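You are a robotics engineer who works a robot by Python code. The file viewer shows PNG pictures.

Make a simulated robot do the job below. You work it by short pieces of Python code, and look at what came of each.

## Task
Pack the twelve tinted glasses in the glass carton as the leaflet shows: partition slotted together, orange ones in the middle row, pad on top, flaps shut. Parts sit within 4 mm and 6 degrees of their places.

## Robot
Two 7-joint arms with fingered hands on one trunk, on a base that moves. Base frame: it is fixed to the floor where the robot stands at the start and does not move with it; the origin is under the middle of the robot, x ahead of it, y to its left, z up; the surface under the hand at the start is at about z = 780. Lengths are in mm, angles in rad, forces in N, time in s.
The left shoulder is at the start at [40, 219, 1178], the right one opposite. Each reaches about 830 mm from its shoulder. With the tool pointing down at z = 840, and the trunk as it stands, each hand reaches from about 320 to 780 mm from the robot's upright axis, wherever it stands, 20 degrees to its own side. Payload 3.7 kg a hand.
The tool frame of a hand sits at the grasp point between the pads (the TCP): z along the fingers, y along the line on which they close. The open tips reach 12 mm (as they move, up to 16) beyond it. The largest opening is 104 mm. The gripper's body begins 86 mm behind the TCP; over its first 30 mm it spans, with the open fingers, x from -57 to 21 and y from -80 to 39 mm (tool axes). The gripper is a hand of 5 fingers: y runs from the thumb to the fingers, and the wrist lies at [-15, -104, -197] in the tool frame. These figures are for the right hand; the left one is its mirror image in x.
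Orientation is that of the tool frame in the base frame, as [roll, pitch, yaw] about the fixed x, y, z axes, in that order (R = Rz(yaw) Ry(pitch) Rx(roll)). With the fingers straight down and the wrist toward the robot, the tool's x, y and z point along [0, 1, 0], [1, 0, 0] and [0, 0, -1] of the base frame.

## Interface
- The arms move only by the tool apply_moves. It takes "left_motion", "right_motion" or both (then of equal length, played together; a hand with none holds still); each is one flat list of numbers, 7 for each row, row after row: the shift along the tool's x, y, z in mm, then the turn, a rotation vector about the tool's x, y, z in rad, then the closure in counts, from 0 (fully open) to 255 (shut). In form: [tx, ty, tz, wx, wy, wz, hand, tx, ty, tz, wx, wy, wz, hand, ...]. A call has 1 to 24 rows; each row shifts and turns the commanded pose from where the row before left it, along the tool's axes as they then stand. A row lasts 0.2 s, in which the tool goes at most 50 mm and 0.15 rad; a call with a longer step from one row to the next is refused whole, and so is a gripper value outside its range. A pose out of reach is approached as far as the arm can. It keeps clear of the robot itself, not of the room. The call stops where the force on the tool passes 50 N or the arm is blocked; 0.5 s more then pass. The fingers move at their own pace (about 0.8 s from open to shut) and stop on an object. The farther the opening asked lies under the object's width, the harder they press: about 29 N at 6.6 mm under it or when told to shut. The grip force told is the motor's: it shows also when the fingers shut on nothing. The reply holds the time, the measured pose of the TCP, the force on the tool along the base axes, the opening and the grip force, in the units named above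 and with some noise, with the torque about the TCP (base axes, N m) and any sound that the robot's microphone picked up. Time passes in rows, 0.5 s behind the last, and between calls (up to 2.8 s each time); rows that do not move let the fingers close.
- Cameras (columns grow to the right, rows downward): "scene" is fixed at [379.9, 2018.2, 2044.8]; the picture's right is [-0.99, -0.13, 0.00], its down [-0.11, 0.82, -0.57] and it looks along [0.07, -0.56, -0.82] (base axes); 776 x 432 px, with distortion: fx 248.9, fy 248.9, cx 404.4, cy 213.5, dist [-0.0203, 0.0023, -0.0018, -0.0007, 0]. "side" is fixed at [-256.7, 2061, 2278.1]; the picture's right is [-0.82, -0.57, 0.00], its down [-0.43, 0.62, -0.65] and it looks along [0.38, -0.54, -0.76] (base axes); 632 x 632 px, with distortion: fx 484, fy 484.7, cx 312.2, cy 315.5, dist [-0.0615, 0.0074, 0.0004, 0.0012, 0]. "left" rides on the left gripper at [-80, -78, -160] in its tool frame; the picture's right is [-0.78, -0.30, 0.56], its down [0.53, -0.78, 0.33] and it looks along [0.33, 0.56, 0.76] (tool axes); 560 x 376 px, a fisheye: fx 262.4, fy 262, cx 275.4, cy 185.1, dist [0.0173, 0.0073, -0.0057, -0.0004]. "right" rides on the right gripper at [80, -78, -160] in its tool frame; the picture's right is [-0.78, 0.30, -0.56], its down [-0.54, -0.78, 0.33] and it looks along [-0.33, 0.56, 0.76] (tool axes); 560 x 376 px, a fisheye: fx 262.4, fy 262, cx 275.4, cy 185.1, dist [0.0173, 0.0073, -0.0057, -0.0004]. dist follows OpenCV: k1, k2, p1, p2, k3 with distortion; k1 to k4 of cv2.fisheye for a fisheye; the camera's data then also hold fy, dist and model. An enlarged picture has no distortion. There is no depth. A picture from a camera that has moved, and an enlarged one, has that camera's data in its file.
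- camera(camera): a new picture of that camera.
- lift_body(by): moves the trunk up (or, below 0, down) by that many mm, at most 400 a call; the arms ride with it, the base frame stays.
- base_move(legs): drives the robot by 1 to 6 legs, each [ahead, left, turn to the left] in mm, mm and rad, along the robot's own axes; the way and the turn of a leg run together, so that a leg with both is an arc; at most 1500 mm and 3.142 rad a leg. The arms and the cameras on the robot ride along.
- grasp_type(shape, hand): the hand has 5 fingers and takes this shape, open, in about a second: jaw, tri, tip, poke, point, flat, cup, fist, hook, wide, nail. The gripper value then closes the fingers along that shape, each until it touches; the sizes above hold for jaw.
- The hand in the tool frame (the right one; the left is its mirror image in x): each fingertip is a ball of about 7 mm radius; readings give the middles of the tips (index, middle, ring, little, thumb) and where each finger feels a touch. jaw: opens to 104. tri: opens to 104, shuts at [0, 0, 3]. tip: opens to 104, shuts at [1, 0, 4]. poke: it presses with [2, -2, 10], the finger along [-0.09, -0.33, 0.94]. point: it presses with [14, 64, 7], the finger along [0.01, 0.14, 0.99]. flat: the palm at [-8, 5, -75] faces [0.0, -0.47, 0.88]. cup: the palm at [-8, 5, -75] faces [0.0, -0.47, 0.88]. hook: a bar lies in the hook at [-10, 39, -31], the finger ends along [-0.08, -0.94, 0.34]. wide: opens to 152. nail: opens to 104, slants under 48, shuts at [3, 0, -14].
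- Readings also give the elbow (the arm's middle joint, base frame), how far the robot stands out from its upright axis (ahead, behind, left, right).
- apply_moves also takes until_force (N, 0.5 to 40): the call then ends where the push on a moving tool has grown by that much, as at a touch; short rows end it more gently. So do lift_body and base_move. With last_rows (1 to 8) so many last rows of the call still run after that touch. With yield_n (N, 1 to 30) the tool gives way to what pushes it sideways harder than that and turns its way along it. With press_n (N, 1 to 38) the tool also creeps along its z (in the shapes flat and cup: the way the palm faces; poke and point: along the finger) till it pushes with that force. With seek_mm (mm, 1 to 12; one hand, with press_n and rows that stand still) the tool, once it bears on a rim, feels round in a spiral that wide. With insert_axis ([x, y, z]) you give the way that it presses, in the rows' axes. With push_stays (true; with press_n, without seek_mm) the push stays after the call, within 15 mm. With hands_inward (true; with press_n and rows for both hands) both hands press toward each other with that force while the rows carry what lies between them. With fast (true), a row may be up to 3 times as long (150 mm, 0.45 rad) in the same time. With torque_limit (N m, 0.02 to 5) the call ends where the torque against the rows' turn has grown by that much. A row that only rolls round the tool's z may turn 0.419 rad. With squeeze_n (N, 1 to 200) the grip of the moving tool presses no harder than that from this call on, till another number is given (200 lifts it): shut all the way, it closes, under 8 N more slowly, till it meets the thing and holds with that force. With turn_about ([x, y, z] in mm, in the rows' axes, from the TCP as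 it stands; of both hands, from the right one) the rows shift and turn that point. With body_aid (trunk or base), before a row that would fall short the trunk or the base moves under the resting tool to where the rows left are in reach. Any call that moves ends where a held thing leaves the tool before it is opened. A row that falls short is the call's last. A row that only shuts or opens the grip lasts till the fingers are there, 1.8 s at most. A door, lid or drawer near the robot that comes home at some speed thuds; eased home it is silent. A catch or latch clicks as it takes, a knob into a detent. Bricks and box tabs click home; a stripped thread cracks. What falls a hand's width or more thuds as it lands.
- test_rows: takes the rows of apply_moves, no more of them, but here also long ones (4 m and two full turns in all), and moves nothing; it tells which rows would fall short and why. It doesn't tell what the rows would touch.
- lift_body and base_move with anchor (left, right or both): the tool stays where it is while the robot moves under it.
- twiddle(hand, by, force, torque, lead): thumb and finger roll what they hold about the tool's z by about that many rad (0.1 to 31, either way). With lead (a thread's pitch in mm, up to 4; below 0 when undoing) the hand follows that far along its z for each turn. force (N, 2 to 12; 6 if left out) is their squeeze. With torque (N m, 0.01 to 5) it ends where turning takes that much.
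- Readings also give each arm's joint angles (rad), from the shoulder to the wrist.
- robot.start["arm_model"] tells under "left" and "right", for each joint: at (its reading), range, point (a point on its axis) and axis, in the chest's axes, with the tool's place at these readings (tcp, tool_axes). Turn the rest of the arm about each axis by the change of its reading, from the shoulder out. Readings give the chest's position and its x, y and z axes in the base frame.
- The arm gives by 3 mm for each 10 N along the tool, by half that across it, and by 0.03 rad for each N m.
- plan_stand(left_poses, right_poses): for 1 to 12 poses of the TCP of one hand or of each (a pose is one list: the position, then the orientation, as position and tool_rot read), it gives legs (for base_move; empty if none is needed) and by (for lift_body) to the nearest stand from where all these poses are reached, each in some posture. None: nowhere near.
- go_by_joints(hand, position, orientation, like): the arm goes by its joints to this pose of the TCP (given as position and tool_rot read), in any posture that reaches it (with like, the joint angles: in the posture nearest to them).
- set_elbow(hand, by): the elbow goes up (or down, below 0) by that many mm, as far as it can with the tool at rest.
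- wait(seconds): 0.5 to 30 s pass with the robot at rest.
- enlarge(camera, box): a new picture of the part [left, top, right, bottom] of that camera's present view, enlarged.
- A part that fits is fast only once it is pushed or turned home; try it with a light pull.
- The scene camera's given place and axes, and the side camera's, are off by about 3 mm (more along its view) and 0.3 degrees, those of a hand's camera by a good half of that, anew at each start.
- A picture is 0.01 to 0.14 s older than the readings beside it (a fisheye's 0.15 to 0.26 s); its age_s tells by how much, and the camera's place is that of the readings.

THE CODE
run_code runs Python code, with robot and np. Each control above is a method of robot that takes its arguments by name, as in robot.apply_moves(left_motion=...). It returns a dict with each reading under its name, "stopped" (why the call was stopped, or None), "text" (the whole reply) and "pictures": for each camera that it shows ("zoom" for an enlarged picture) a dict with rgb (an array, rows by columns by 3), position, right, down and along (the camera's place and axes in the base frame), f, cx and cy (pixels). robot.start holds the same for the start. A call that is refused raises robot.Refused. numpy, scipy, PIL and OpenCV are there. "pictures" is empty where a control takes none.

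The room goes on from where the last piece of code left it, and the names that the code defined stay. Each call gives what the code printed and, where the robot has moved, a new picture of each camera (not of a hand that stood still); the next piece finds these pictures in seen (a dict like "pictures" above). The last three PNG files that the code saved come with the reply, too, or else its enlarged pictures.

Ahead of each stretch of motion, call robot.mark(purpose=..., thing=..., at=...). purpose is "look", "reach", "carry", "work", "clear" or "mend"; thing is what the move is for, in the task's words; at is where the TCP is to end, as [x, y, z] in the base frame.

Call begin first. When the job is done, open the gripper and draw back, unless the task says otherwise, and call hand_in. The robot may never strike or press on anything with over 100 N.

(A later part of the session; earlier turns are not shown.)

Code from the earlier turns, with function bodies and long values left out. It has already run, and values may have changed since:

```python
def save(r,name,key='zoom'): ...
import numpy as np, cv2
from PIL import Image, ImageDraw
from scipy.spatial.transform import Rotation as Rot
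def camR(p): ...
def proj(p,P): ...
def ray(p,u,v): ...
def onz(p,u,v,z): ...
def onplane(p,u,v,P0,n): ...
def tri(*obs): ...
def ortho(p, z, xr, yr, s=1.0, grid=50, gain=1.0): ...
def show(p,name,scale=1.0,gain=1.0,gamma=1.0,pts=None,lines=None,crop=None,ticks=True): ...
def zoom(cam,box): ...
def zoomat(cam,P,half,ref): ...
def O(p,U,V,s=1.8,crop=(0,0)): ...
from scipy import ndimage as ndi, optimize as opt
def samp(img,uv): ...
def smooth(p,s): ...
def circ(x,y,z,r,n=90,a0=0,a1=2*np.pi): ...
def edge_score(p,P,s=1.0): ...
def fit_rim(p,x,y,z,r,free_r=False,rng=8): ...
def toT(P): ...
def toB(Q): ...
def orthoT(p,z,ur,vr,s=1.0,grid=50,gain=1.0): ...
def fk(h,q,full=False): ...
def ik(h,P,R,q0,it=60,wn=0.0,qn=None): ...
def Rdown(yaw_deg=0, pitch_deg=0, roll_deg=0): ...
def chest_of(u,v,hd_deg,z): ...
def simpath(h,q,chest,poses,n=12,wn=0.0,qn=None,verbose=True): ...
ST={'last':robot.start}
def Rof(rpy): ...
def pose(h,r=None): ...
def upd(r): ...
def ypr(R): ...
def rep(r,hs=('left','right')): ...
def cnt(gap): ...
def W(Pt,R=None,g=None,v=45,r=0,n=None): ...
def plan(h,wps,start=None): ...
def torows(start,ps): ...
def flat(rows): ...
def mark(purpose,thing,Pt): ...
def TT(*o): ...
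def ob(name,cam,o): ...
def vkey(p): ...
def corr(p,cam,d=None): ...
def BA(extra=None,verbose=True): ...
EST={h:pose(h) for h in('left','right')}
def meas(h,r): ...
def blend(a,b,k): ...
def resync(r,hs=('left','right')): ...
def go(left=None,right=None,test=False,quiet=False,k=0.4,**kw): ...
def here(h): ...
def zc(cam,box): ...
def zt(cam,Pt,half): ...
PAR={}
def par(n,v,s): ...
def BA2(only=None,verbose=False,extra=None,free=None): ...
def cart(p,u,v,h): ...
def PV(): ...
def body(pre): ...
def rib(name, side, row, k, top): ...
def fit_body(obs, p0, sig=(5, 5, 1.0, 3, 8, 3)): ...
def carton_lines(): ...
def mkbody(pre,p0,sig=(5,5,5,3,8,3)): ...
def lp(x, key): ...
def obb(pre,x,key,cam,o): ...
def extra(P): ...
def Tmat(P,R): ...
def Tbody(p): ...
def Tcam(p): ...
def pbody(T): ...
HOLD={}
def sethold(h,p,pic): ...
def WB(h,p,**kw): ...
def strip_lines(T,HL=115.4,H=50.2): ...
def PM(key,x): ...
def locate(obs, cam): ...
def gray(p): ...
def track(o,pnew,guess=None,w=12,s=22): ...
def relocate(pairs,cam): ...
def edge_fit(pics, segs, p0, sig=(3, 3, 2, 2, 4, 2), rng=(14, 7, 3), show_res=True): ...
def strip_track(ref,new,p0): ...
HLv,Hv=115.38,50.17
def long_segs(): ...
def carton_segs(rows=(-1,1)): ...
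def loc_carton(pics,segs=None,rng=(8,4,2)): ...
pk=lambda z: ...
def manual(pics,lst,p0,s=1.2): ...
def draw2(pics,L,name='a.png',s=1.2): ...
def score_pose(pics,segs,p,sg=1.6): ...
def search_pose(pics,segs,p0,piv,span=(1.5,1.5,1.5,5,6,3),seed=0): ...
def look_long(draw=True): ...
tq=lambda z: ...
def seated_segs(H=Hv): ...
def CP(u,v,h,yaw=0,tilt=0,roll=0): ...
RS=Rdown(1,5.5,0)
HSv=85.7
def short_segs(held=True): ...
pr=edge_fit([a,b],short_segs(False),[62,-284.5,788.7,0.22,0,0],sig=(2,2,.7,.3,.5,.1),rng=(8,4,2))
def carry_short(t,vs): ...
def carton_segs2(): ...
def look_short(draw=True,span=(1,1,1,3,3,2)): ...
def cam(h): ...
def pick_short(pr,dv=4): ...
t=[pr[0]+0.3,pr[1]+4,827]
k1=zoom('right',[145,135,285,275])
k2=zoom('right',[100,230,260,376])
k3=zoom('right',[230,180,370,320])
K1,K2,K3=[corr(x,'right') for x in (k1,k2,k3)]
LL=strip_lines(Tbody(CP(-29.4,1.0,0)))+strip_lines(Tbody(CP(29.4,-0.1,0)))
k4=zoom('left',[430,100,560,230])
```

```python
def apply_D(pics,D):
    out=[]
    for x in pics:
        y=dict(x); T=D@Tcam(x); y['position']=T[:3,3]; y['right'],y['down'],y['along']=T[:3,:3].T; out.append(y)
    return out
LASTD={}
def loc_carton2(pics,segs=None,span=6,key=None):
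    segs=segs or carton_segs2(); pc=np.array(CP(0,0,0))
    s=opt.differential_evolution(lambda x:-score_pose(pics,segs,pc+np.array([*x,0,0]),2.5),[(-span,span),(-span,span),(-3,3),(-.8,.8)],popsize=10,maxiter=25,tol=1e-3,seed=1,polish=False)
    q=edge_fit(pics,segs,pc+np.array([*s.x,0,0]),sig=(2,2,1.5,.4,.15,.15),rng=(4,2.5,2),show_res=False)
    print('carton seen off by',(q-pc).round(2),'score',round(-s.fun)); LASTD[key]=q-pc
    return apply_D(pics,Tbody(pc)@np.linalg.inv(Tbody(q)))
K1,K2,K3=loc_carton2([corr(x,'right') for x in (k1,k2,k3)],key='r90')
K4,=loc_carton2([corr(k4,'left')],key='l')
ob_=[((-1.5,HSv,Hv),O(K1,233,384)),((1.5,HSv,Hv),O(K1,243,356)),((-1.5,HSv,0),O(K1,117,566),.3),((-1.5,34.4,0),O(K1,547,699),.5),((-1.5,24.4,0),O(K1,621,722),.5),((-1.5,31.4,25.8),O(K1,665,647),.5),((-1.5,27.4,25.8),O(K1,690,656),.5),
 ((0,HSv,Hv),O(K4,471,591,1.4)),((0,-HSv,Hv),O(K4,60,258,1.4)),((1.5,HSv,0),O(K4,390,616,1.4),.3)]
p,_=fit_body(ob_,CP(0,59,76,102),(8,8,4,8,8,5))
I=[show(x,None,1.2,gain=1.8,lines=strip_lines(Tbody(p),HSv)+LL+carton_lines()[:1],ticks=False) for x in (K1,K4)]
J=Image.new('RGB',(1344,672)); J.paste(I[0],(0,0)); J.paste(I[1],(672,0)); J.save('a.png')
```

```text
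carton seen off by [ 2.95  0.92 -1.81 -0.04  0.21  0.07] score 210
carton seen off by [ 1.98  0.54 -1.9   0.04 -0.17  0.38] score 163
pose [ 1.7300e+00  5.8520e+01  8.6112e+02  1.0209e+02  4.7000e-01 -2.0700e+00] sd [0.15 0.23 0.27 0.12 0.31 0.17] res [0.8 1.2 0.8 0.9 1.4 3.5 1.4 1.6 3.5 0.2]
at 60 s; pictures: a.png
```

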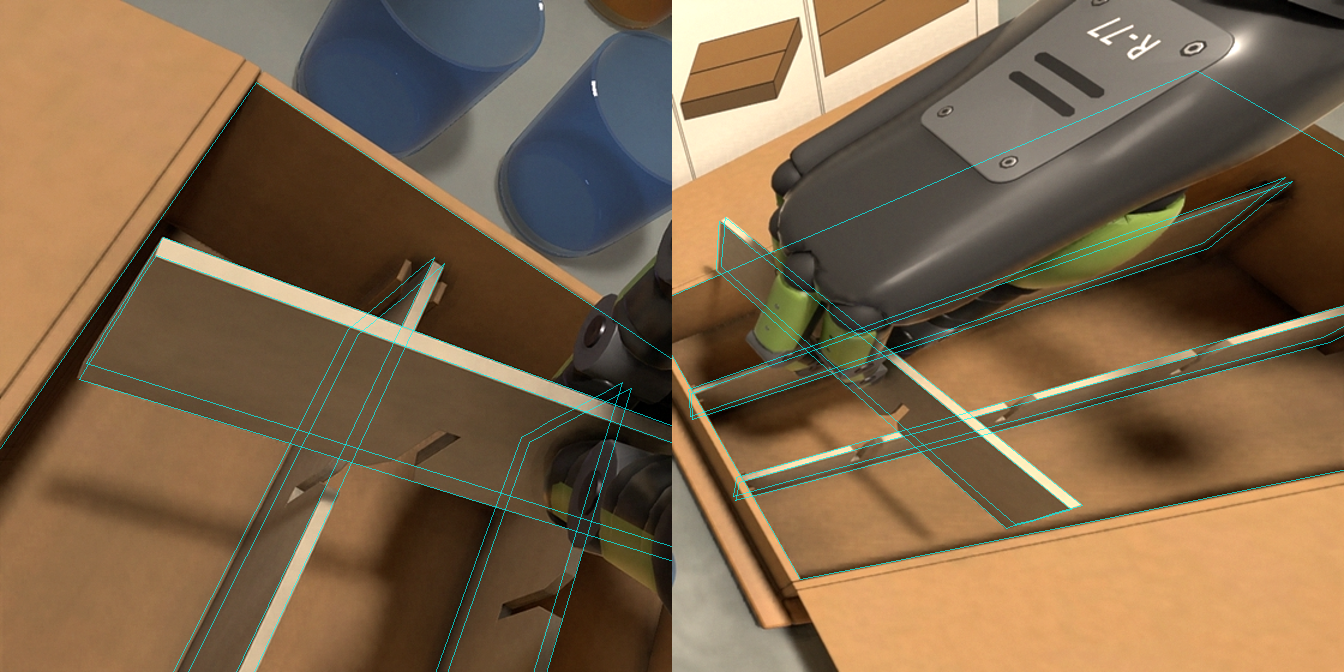

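```python
T0=Tbody(CP(0,0,0))
for k,v in dict(c_u=3.4,c_v=0.6,c_z=783.8).items(): PAR[k][0]=v
D=Tbody(CP(0,0,0))@np.linalg.inv(T0); K1,K4=apply_D([K1,K4],D); p=pbody(D@Tbody(p))
def short_segsR():
    return [((-1.5,HSv,Hv),(-1.5,-18,Hv),1),((1.5,HSv,Hv),(1.5,-18,Hv),-1),((-1.5,HSv,6),(-1.5,HSv,Hv),0),((-1.5,82,0),(-1.5,36,0),0),((-1.5,23,0),(-1.5,-5,0),0),
            ((-1.5,31.4,8),(-1.5,31.4,25.8),0),((-1.5,27.4,8),(-1.5,27.4,25.8),0)]
def short_segsL():
    return [((-1.5,HSv,Hv),(-1.5,28,Hv),0),((1.5,HSv,Hv),(1.5,28,Hv),0),((-1.5,-55,Hv),(-1.5,-HSv,Hv),0),((1.5,-55,Hv),(1.5,-HSv,Hv),0),((1.5,82,0),(1.5,36,0),0),((1.5,-HSv,6),(1.5,-HSv,Hv),0)]
def inC(p):
    T=np.linalg.inv(Tbody(CP(0,0,0)))@Tbody(p); return np.concatenate([T[:3,3],Rot.from_matrix(T[:3,:3]).as_euler('ZYX',degrees=True)])
def look_short(span=(1.5,1.5,1.5,4,3,3),draw=True,lbox=(430,100,560,230)):
    R=loc_carton2([zc('right',b) for b in ([145,135,285,275],[100,230,260,376],[230,180,370,320])],key='r90',span=4)
    L=loc_carton2([zc('left',list(lbox))],key='l',span=4)
    p0=pbody(Tcam(R[0])@HOLD['rightc']); T0=Tbody(p0); Pv=Tmat(np.array([0,4,37.]),np.eye(3))
    def mk(x): return pbody(T0@Pv@Tmat(x[:3],Rot.from_euler('ZYX',x[3:],degrees=True).as_matrix())@np.linalg.inv(Pv))
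    s=opt.differential_evolution(lambda x:-score_pose(R[:1],short_segsR(),mk(x),2.5)-0.5*score_pose(L,short_segsL(),mk(x),1.2),[(-a,a) for a in span],popsize=18,maxiter=50,tol=1e-3,seed=0,polish=False)
    p=edge_fit(R[:1],short_segsR(),mk(s.x),sig=(.7,.7,.7,1,1,.7),rng=(4,2.5,2)); print('search',round(-s.fun),s.x.round(1),'in carton',inC(p).round(2))
    sethold('right',p,R[0])
    if draw: draw2([R[0],L[0]],strip_lines(Tbody(p),HSv)+carton_lines()[:1])
    return p,R,L
p=edge_fit([K1],short_segsR(),p,sig=(.5,.5,.5,.5,.5,.3),rng=(3,2)); print(inC(p).round(2)); sethold('right',p,K1)
ts=lambda h,yaw=90.8,vs=59.2,u=0:CP(u,vs,h,yaw)
r=go(right=[WB('right',ts(75,95),n=4,r=.1),WB('right',ts(74,92),n=2,r=.1),WB('right',ts(73,91.3),n=2),WB('right',ts(73,91.3),n=2)])
p,R,L=look_short()
```

```text
edge fit [ 3.7800e+00  5.8710e+01  8.6036e+02  1.0201e+02  2.4000e-01 -2.0400e+00] sd [0.19 0.2  0.4  0.12 0.09 0.24] n 115 inl 113
[  1.11  58.1   76.56 101.29   0.24  -2.04]
stopped: None | t 62.0 | base [163.7, 15.7, -0.0] chest [168.0, 14.2, 1178.7]
   left_mean force [0.31, 0.18, -0.06]
   right_mean force [0.04, 0.12, 0.01]
   right_touch [[3.8, 2.5, 4.2], [-8.7, -1.2, 1.8], None, None, [0.5, -2.0, 2.6]]
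  right: T [ -3.9  61.  896.9] ypr [81.43  5.59  2.25] F [0.3, 0.0, 0.4] gap 0.0 grip 18.7 elbow [-224. -243. 1009.] q [ 0.53  0.9  -0.48  1.86  1.53 -1.29 -0.66]
   est right [ -3.5  61.2 896.6] [81.28  5.5   2.18]
carton seen off by [-0.1  -0.2  -0.97  0.01  0.08  0.23] score 195
carton seen off by [-0.68 -0.83  1.05  0.03 -0.16  0.4 ] score 175
edge fit [  3.12  62.21 856.81  89.52  -3.26  -2.66] sd [0.12 0.22 0.47 0.17 0.15 0.2 ] n 34 inl 24
search 34 [ 0.5  1.5  0.6 -2.5 -2.6 -2.2] in carton [ 0.49 61.6  73.01 88.8  -3.26 -2.66]
at 62 s; pictures: scene, right, side, a.png
```

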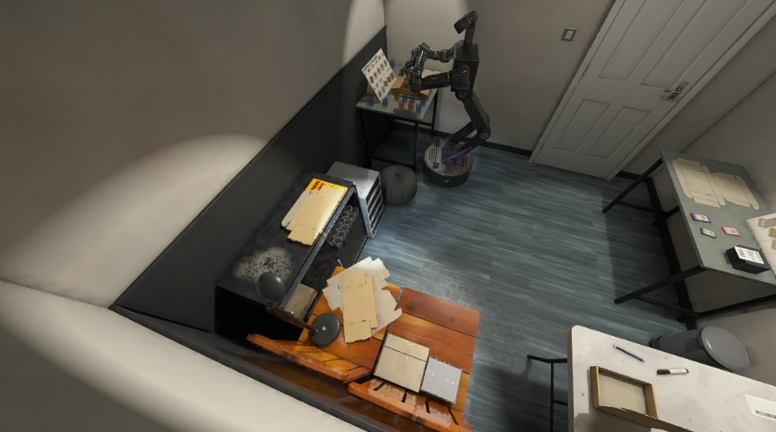

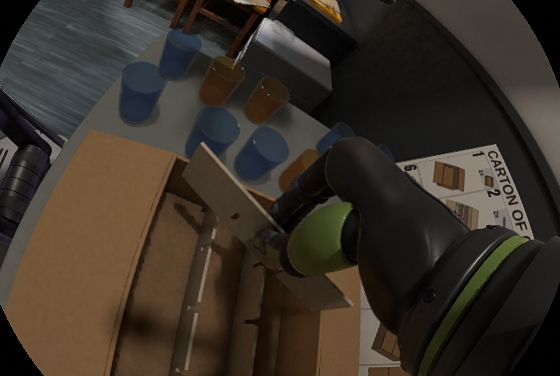

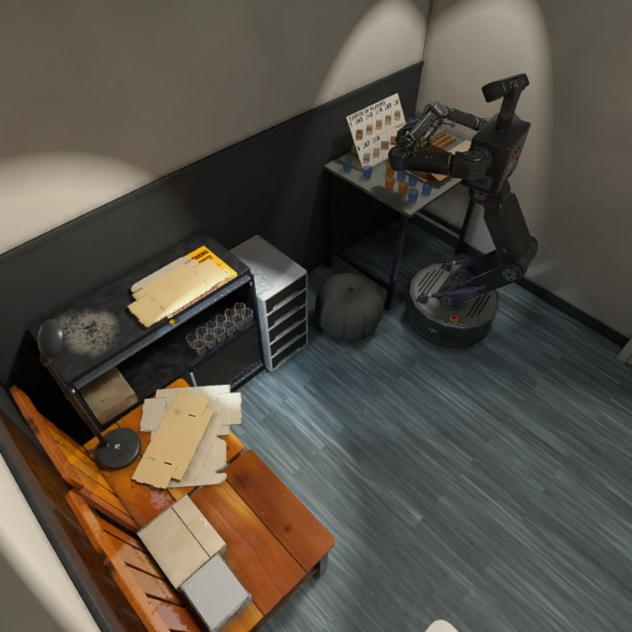

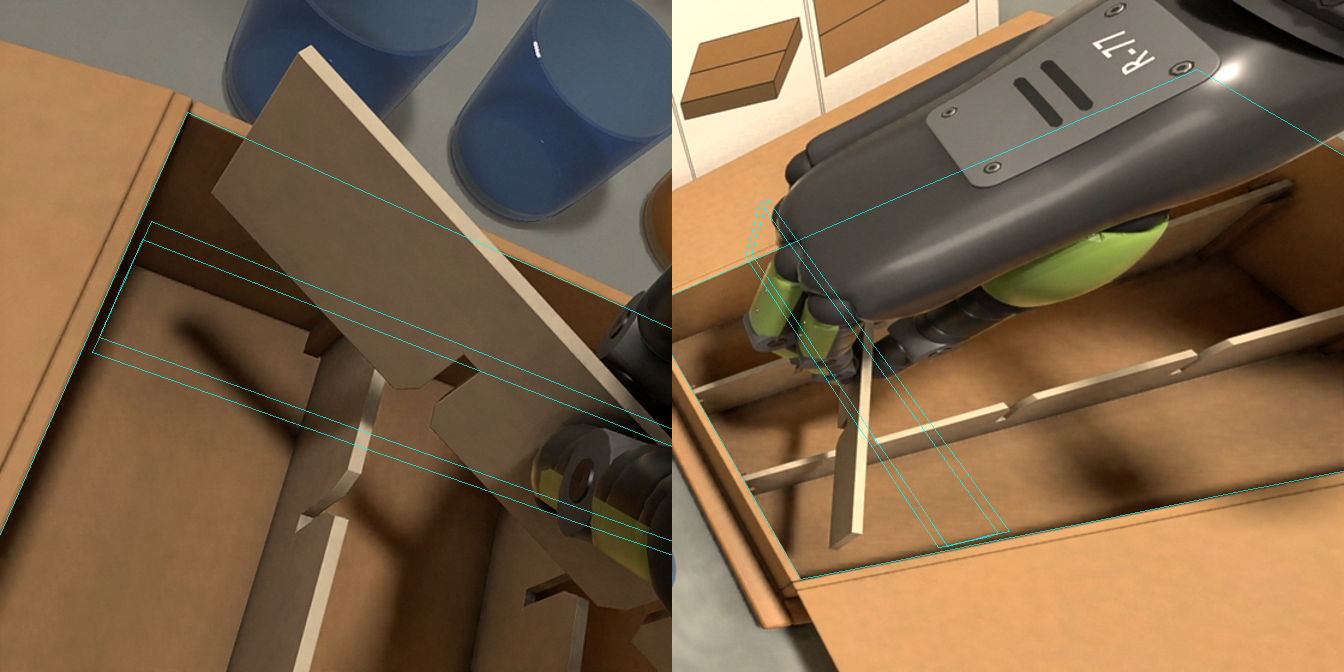

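```python
print(ST['last']['right_fingertips'])
mark('mend','short partition strip',here('right'))
r=go(right=[W(here('right'),n=3)],squeeze_n=8); print(r['right_fingertips'])
R=loc_carton2([zc('right',b) for b in ([145,135,285,275],[100,230,260,376],[230,180,370,320])],key='r90',span=4)
L=loc_carton2([zc('left',[430,100,560,230])],key='l',span=4)
draw2([R[0],R[2]],[]); show(L[0],'b.png',1.2,gain=1.6,ticks=False)
```

```text
[[3.0, 5.8, 3.8], [-10.0, 3.1, 1.9], [-24.6, -4.7, -64.7], [-36.7, -5.1, -71.2], [1.8, -6.6, 2.6]]
stopped: None | t 63.1 | base [163.7, 15.7, -0.0] chest [168.0, 14.2, 1178.7]
   left_mean force [0.02, 0.0, 0.25]
   right_mean force [-0.08, -0.24, 0.13]
   right_touch [[7.1, -0.7, 3.1], [-9.4, 1.6, 3.5], None, None, [-1.7, -3.1, 3.3]]
  right: T [ -3.9  61.  896.9] ypr [81.43  5.59  2.25] F [-0.2, 0.6, -0.9] gap 0.1 grip 8.3 elbow [-224. -243. 1009.] q [ 0.53  0.9  -0.48  1.86  1.53 -1.29 -0.66]
   est right [ -3.7  61.2 896.7] [81.34  5.53  2.21]
[[7.7, 3.3, 4.1], [-9.2, 6.6, 2.5], [-24.6, -4.7, -64.7], [-36.7, -5.1, -71.2], [-2.6, -8.7, 2.7]]
carton seen off by [ 0.02 -1.53  0.97  0.01  0.01 -0.16] score 203
carton seen off by [-0.86 -1.39  2.04 -0.01 -0.1  -0.02] score 169
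at 63 s; pictures: scene, side, a.png, b.png
```

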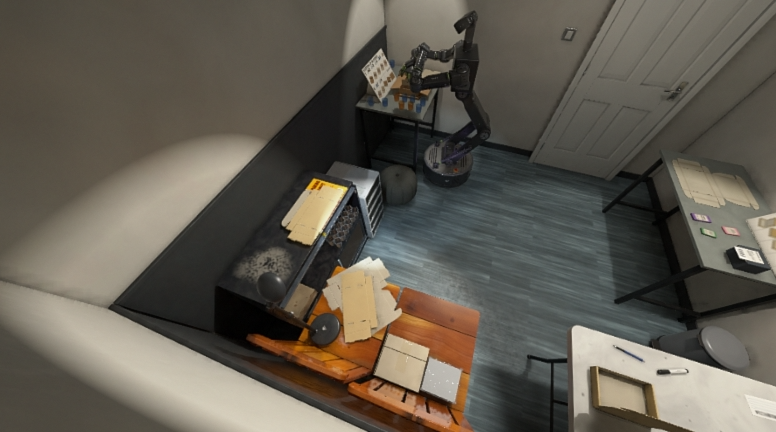

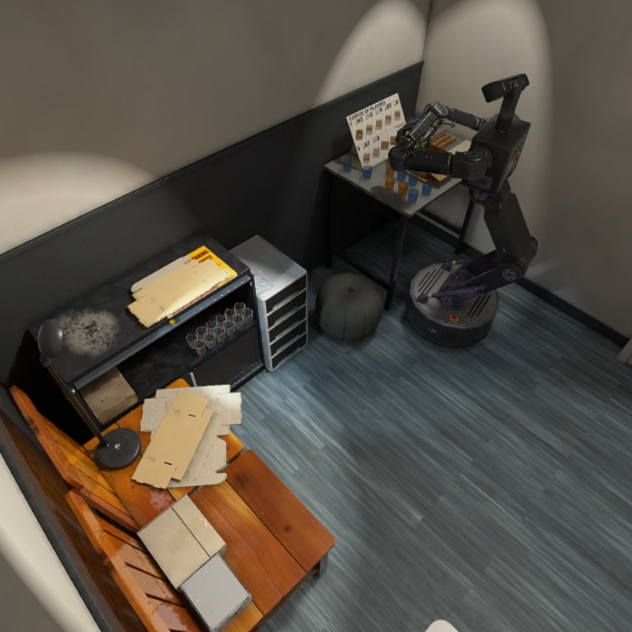

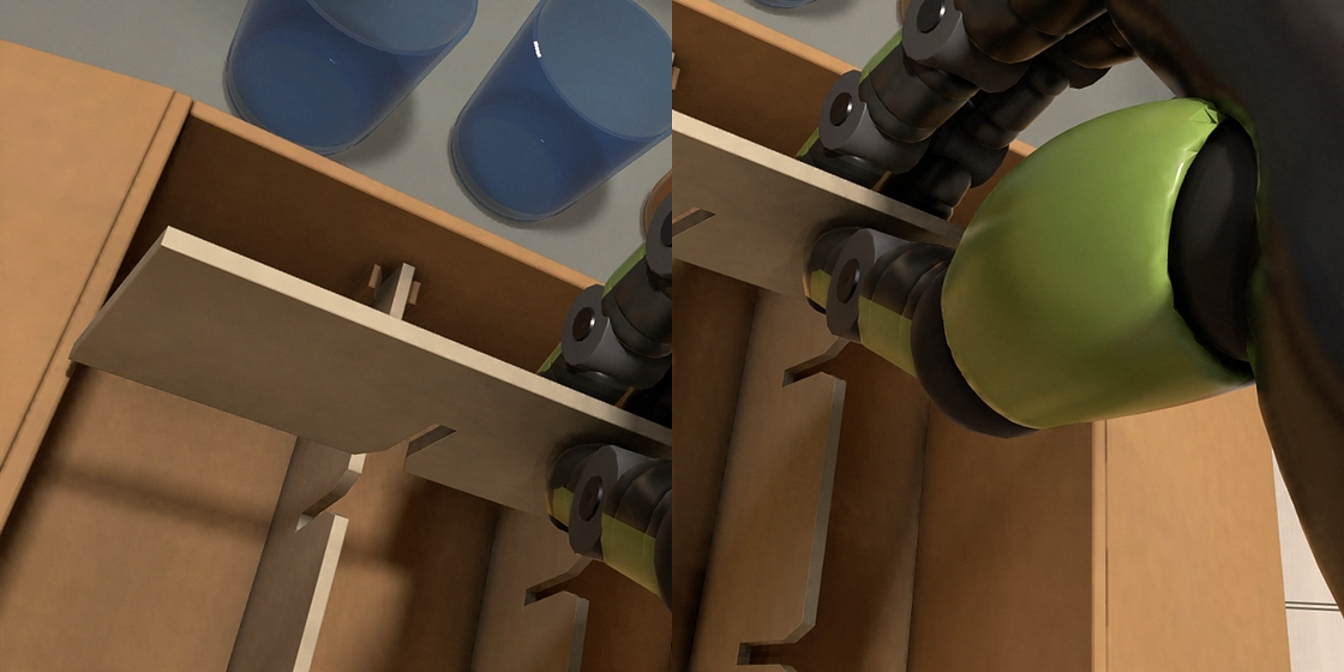

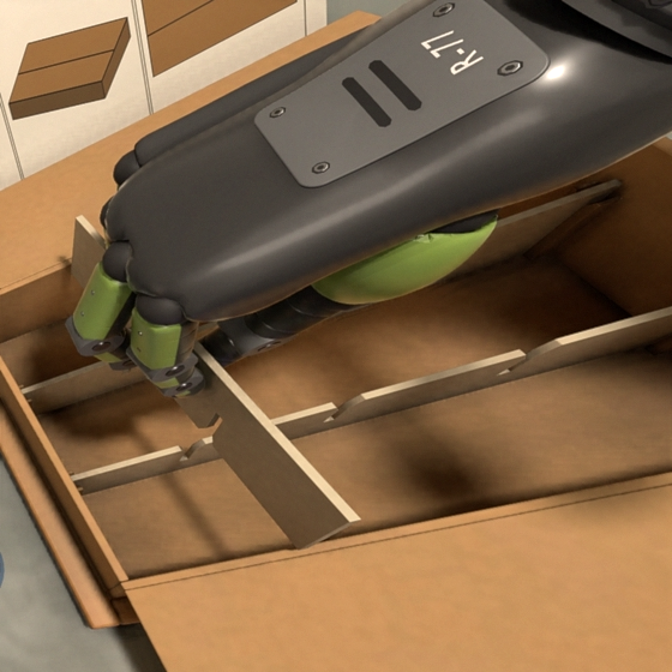

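```python
ob_=[((-1.5,HSv,Hv),O(R[0],160,245,1.2)),((1.5,HSv,Hv),O(R[0],169,226,1.2)),((-1.5,HSv,0),O(R[0],69,359,1.2),.3),((-1.5,34.4,0),O(R[0],365,453,1.2),.5),((-1.5,24.4,0),O(R[0],406,470,1.2),.5),((-1.5,27.4,25.8),O(R[0],456,430,1.2),.5),
 ((0,HSv,Hv),O(L[0],355,520,1.2)),((0,-HSv,Hv),O(L[0],80,217,1.2)),((1.5,HSv,0),O(L[0],298,548,1.2),.3)]
p,_=fit_body(ob_,CP(0,59,73,92),(8,8,4,8,8,5)); print(inC(p).round(2))
p=edge_fit(R[:1],short_segsR(),p,sig=(.5,.5,.5,.5,.5,.3),rng=(3,2)); print(inC(p).round(2)); sethold('right',p,R[0])
print([ (np.linalg.inv(Tbody(CP(0,0,0)))@Tbody(p)@np.array([0,y,0,1]))[:3].round(1) for y in(HSv,-HSv)])
```

```text
pose [-4.0000e-01  6.1400e+01  8.5586e+02  9.2150e+01 -2.7200e+00  3.3800e+00] sd [0.15 0.24 0.27 0.13 0.29 0.15] res [1.  0.4 0.9 5.3 1.7 0.5 0.5 4.5 1.4]
[-3.04 60.84 72.06 91.43 -2.72  3.38]
edge fit [-3.9000e-01  6.1230e+01  8.5562e+02  9.2340e+01 -2.0700e+00  3.3700e+00] sd [0.1  0.1  0.25 0.07 0.07 0.13] n 128 inl 127
[-3.03 60.68 71.82 91.62 -2.07  3.37]
[array([-88.5,  58.1,  76.9]), array([82.5, 63.3, 66.8])]
at 63 s; pictures: none, as the robot has not moved
```

```python
mark('carry','short partition strip',toT(WB('right',ts(0))['P']))
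r=go(right=[WB('right',ts(72),n=3),WB('right',ts(61),n=3),WB('right',ts(61),n=2)],until_force=3)
p,R,L=look_short()
```

```text
stopped: None | t 64.8 | base [163.7, 15.7, -0.0] chest [167.9, 14.3, 1178.7]
   left_mean force [0.04, -0.1, -0.12]
   right_mean force [0.09, -0.18, 0.19]
   right_touch [[7.4, -1.7, 2.9], [-8.6, 0.2, 4.0], None, None, [0.7, -2.6, 3.2]]
  right: T [ -3.5  60.4 885.2] ypr [80.54  4.04 -1.32] F [-0.1, 0.5, 0.3] gap 0.0 grip 7.8 elbow [-226. -248. 1009.] q [ 0.5   0.9  -0.5   1.9   1.44 -1.24 -0.64]
   est right [ -3.2  60.9 885.4] [80.68  4.1  -1.43]
carton seen off by [-0.79  1.24  1.75  0.12  0.15 -0.1 ] score 205
carton seen off by [-1.07 -1.38  2.65  0.01 -0.04 -0.07] score 143
edge fit [-1.060e+00  5.665e+01  8.448e+02  8.977e+01 -3.700e-01  3.950e+00] sd [0.3  0.15 0.44 0.13 0.12 0.26] n 121 inl 109
search 101 [ 0.7  1.5 -0.7 -0.9 -0.2  3. ] in carton [-3.75 56.1  61.   89.05 -0.37  3.95]
at 65 s; pictures: scene, right, side, a.png
```

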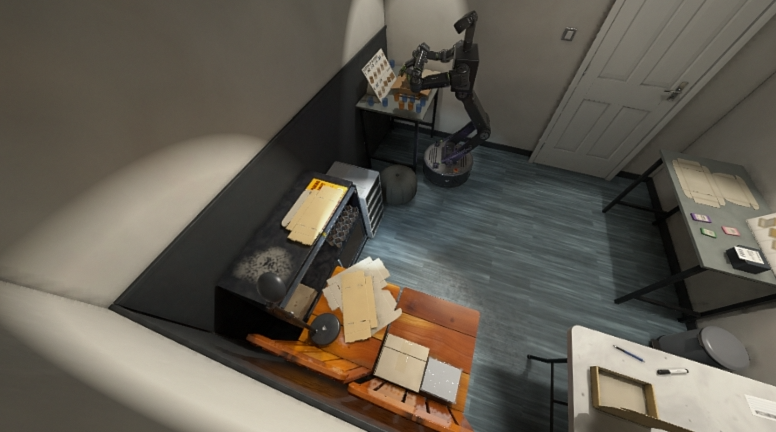

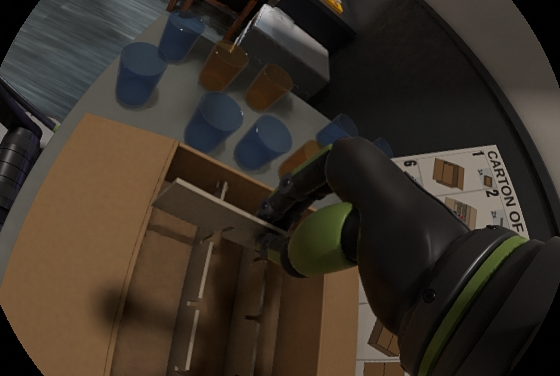

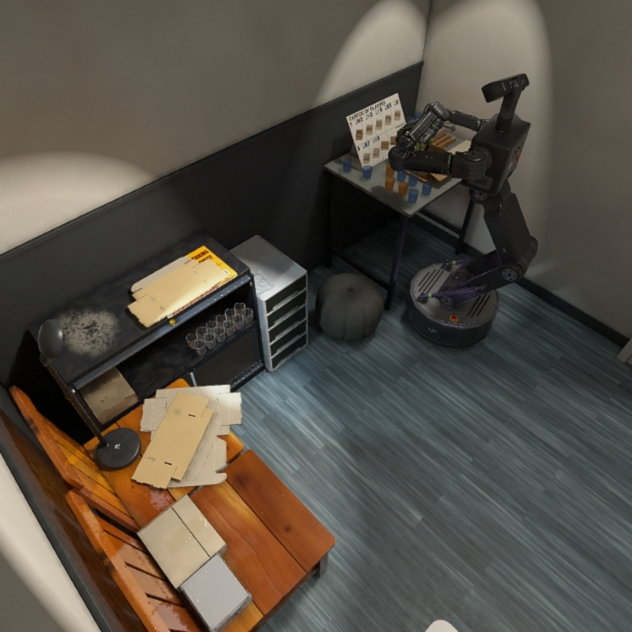

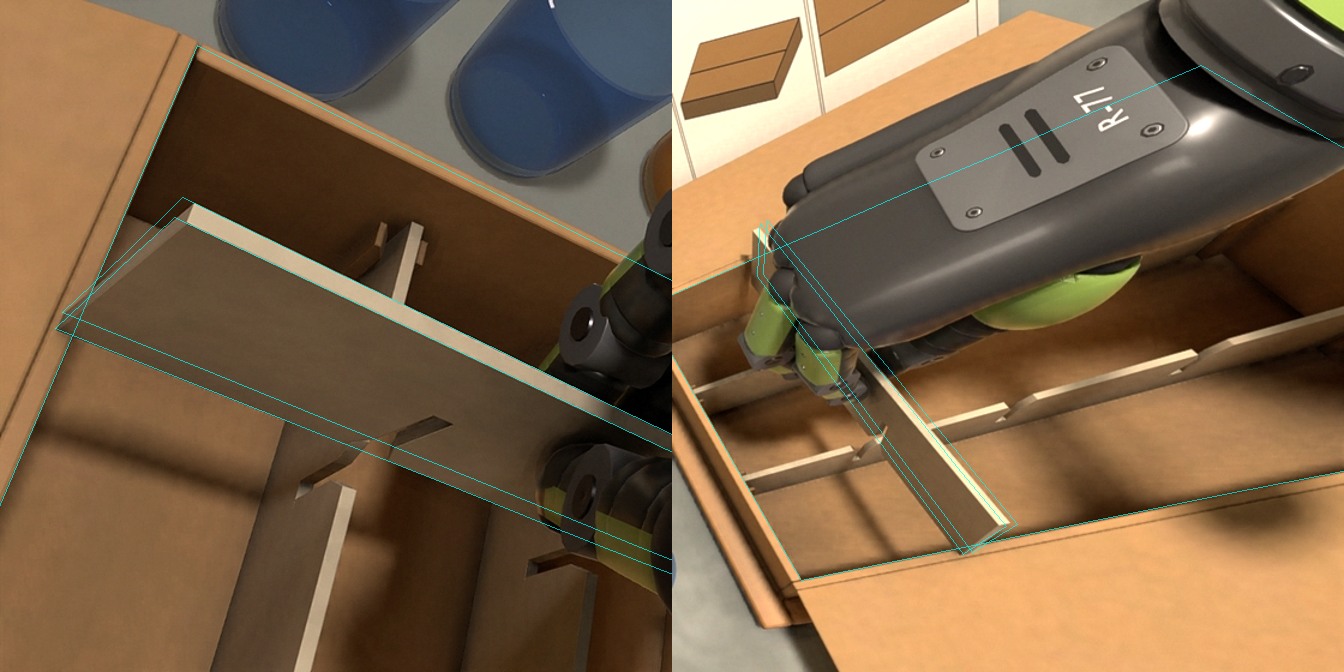

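```python
def fit2(R,L,pr,pl_,p0):
    ob_=[(m,O(R[0],*q,1.2),w) for m,q,w in zip([(-1.5,HSv,Hv),(1.5,HSv,Hv),(-1.5,HSv,0),(-1.5,27.4,25.8),(-1.5,31.4,25.8)],pr,(1,1,.5,.5,.5)) if q]
    ob_+=[(m,O(L[0],q[0]%672,q[1],1.2),w) for m,q,w in zip([(0,HSv,Hv),(0,-HSv,Hv),(1.5,HSv,0)],pl_,(1,1,.3)) if q]
    p,_=fit_body(ob_,p0,(8,8,4,8,8,5)); p=edge_fit(R[:1],short_segsR(),p,sig=(.5,.5,.5,.5,.5,.3),rng=(3,2)); print('in carton',inC(p).round(2)); sethold('right',p,R[0])
    print([(np.linalg.inv(Tbody(CP(0,0,0)))@Tbody(p)@np.array([0,y,0,1]))[:3].round(1) for y in(HSv,-HSv)]); return p
p=fit2(R,L,[(186,223),(194,204),(57,329),(452,425),(433,416)],[(1007,523),(756,229),(963,554)],p)
draw2([R[0],L[0]],strip_lines(Tbody(p),HSv))
```

```text
pose [-9.2000e-01  5.8000e+01  8.4206e+02  9.0610e+01 -3.0000e-01  5.4600e+00] sd [0.17 0.3  0.29 0.13 0.34 0.16] res [0.3 0.2 0.6 1.6 1.6 1.4 1.1 0.3]
edge fit [-9.1000e-01  5.7640e+01  8.4268e+02  9.0550e+01 -2.7000e-01  5.4900e+00] sd [0.12 0.1  0.25 0.07 0.07 0.13] n 131 inl 128
in carton [-3.59 57.09 58.88 89.83 -0.27  5.49]
[array([-88.9,  57.3,  67.1]), array([81.7, 56.9, 50.7])]
at 65 s; pictures: a.png
```

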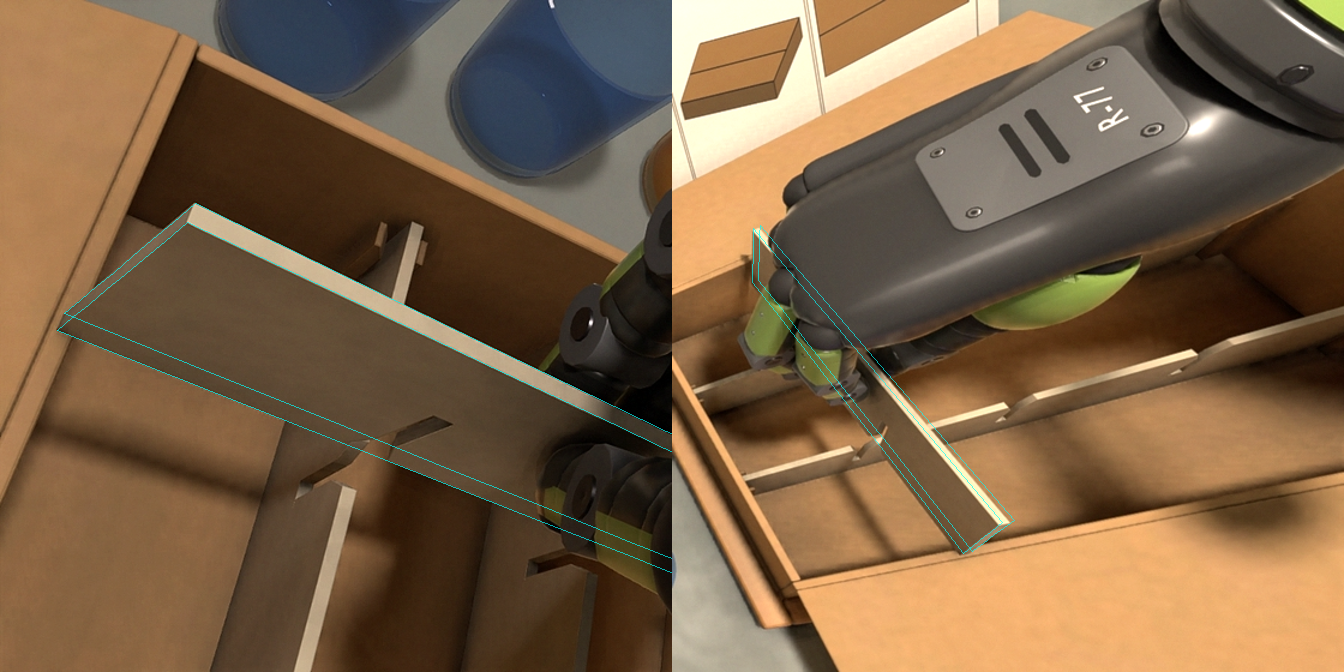

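```python
r=go(right=[WB('right',CP(0,58.5,61,90.2,0,5.3),n=2),WB('right',CP(0.3,59,59,90.5,0,2.5),n=2),WB('right',CP(0.2,59,58,90.5,0,0),n=2),WB('right',CP(0.2,59,58,90.5,0,0),n=2)],until_force=3)
p,R,L=look_short(span=(2,2,2,4,3,5))
```

```text
stopped: None | t 66.9 | base [163.7, 15.7, -0.0] chest [167.9, 14.3, 1178.7]
   left_mean force [-0.18, 0.06, -0.07]
   right_mean force [0.24, 0.11, -0.03]
   right_touch [[8.9, -1.2, 3.9], [-9.8, 0.6, 3.7], None, None, [1.3, -2.9, 3.5]]
  right: T [ -3.8  63.4 883.6] ypr [81.77  4.87 -6.84] F [-0.3, 0.3, -0.4] gap 0.0 grip 7.4 elbow [-240. -251. 1011.] q [ 0.46  0.93 -0.49  1.96  1.38 -1.17 -0.66]
   est right [ -3.7  63.1 883.9] [81.77  4.8  -6.88]
carton seen off by [-0.68 -1.36  1.31 -0.42  0.01 -0.  ] score 167
carton seen off by [-0.14 -0.99  2.83 -0.46 -0.03 -0.13] score 191
edge fit [  4.09  62.14 845.38  87.79  -3.02  -6.22] sd [0.11 0.09 0.23 0.08 0.07 0.15] n 131 inl 130
search 104 [-0.5  1.2  0.1 -4.  -2.8 -4.9] in carton [ 1.46 61.53 61.58 87.07 -3.02 -6.22]
at 67 s; pictures: scene, right, side, a.png
```

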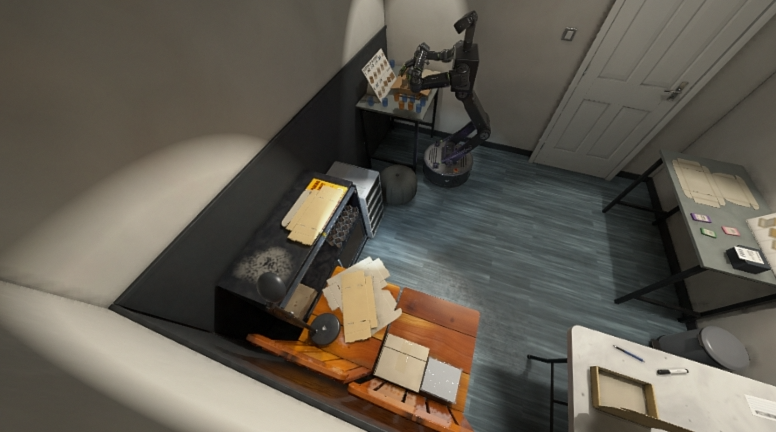

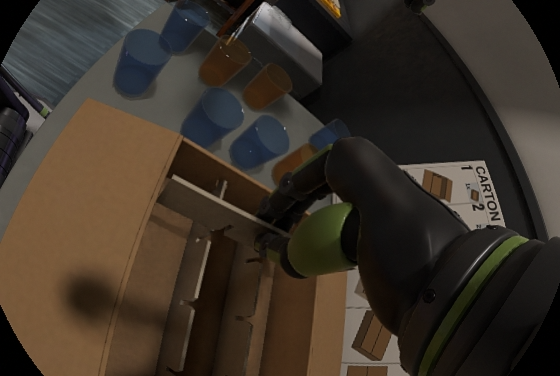

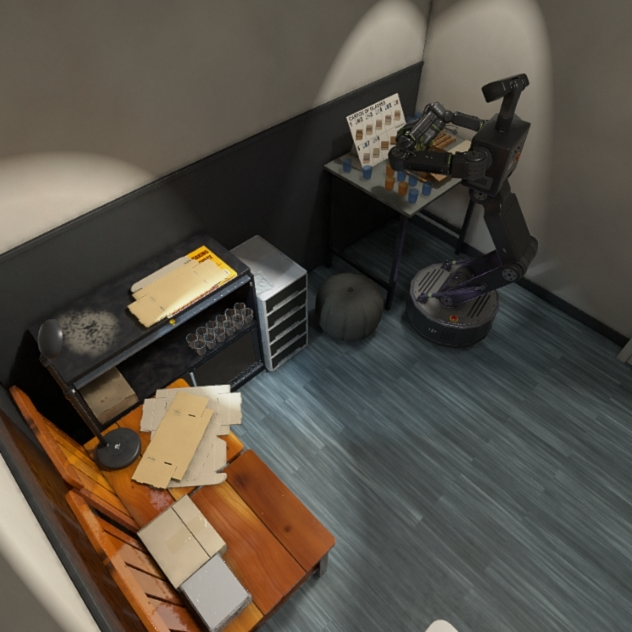

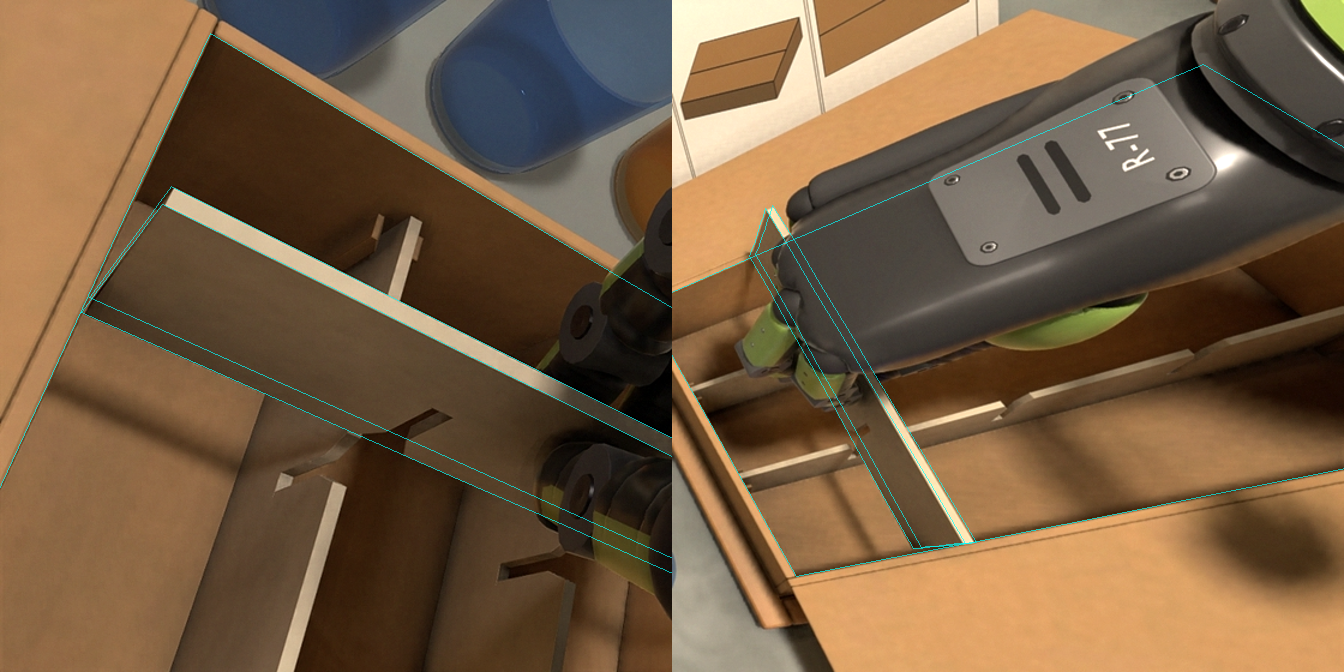

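```python
r=go(right=[WB('right',CP(-0.5,60.5,61.5,88.5,-2,-5.2),n=2),WB('right',CP(-0.3,59.6,59,89.7,-0.7,-0.3),n=4),WB('right',CP(-0.3,59.6,59,89.7,-0.7,-0.3),n=2)],until_force=3)
p,R,L=look_short(span=(2,2,2,4,3,5))
```

```text
stopped: None | t 68.8 | base [163.7, 15.7, -0.0] chest [168.0, 14.3, 1178.7]
   left_mean force [-0.1, 0.47, -0.42]
   right_mean force [-0.64, 0.02, -0.17]
   right_touch [[8.9, -0.8, 3.9], [-9.7, 0.9, 2.9], None, None, [1.8, -3.2, 2.7]]
  right: T [-4.000e-01  6.080e+01  8.818e+02] ypr [84.15  1.52 -1.38] F [0.4, 0.4, -0.4] gap 0.0 grip 7.7 elbow [-218. -240. 1007.] q [ 0.56  0.88 -0.54  1.86  1.44 -1.3  -0.68]
   est right [ -1.   61.8 881.8] [84.21  1.73 -1.29]
carton seen off by [ 0.55 -0.59  0.24 -0.47 -0.12 -0.01] score 212
carton seen off by [ 0.2  -0.59  1.08 -0.38 -0.24  0.33] score 152
edge fit [ 2.250e+00  5.922e+01  8.426e+02  8.811e+01 -1.200e-01 -1.500e-01] sd [0.11 0.09 0.24 0.09 0.07 0.16] n 132 inl 126
search 101 [ 0.3 -0.1 -0.6 -2.   0.5  0.4] in carton [-0.42 58.63 58.8  87.39 -0.12 -0.15]
at 69 s; pictures: scene, right, side, a.png
```

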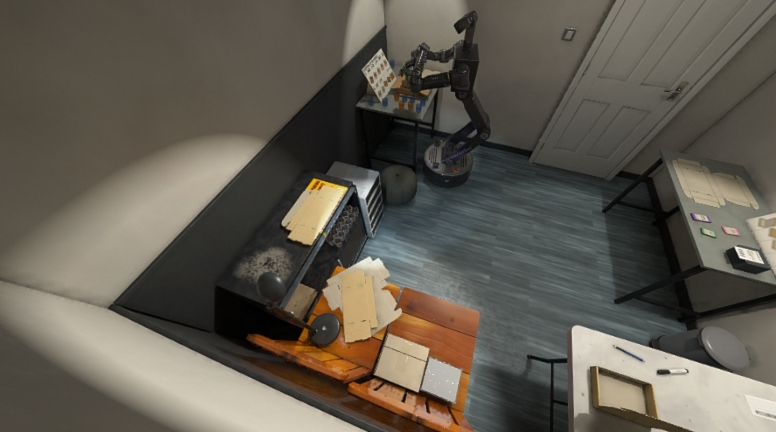

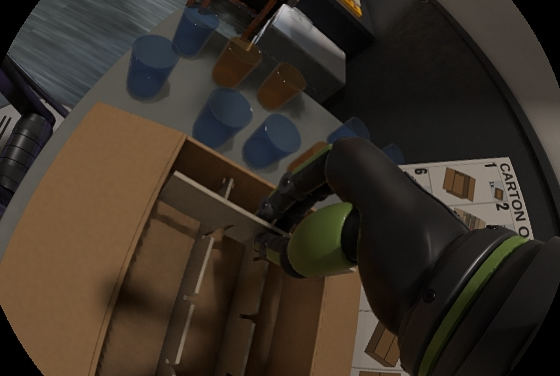

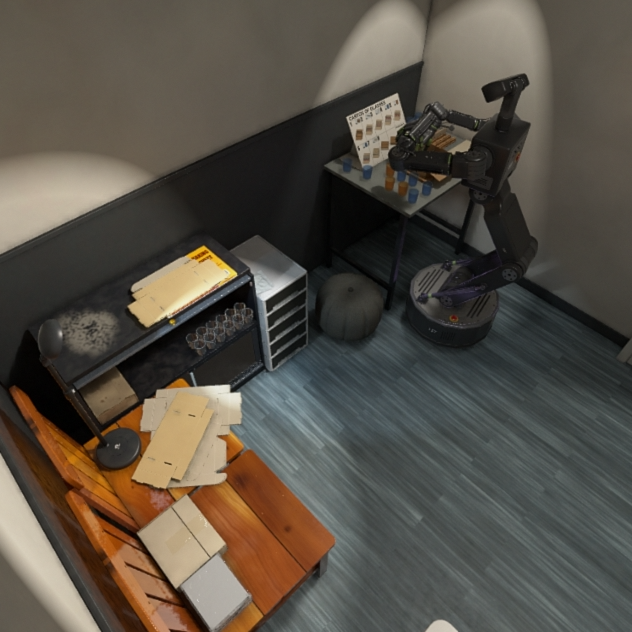

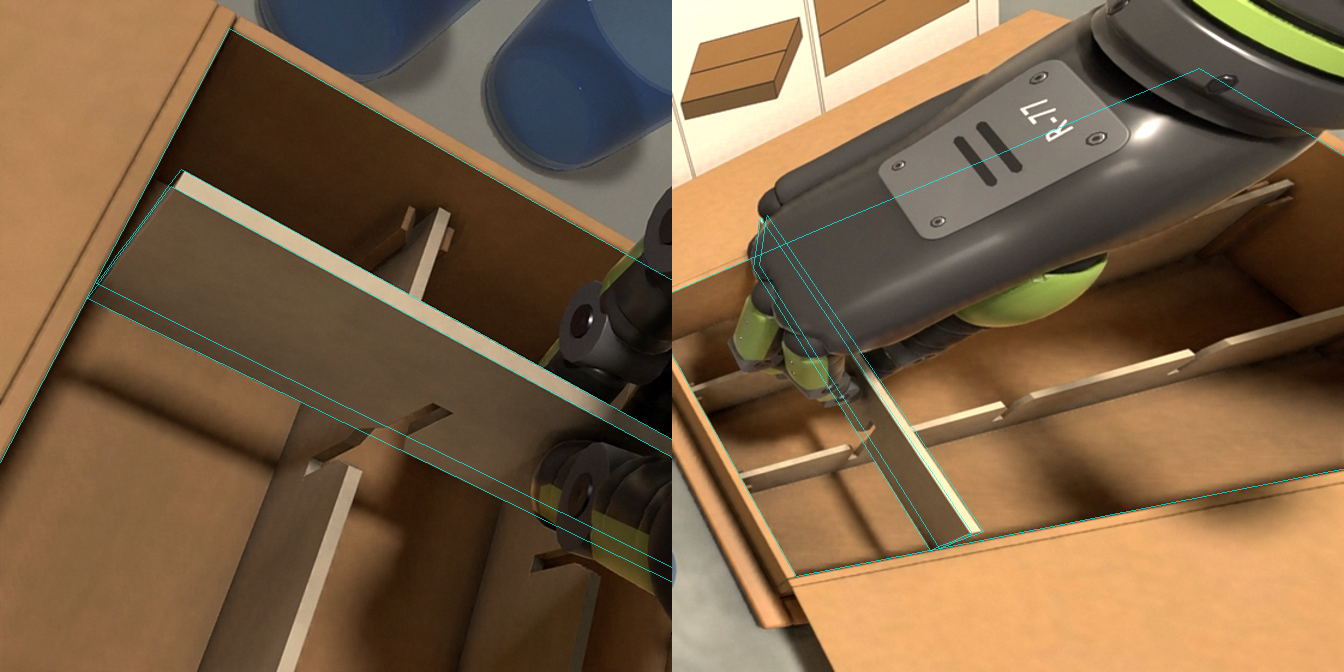

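```python
r=go(right=[WB('right',CP(-0.2,59.1,50,89.5),v=4),WB('right',CP(-0.2,59.1,29,89.8),v=4.5),WB('right',CP(-0.2,59.1,29,89.8),n=2)],until_force=3)
p,R,L=look_short(span=(2,2,2,4,3,3))
```

```text
stopped: None | t 70.9 | base [163.7, 15.7, -0.0] chest [168.1, 14.3, 1178.7]
   left_mean force [-0.1, -0.06, -0.17]
   right_mean force [0.43, -0.23, 0.04]
   right_touch [[9.5, -0.3, 3.5], [-10.2, 0.9, 3.1], None, None, [1.1, -2.9, 3.5]]
  right: T [-8.00e-01  6.22e+01  8.53e+02] ypr [86.79  1.81 -1.26] F [0.6, 0.4, -1.0] gap 0.0 grip 7.6 elbow [-221. -233.  998.] q [ 0.52  0.85 -0.56  1.8   1.44 -1.27 -0.79]
   est right [-8.000e-01  6.220e+01  8.524e+02] [86.69  1.68 -1.19]
carton seen off by [ 0.2   1.4  -1.29 -0.39 -0.1  -0.07] score 196
carton seen off by [ 0.33 -0.51 -2.56 -0.53  0.02 -0.01] score 153
edge fit [ 2.350e+00  5.820e+01  8.150e+02  9.151e+01 -1.200e-01 -7.700e-01] sd [0.21 0.12 0.32 0.14 0.09 0.28] n 123 inl 117
search 106 [ 1.2  0.5 -1.9  0.6  0.2 -1.7] in carton [-0.33 57.61 31.2  90.79 -0.12 -0.77]
at 71 s; pictures: scene, right, side, a.png
```

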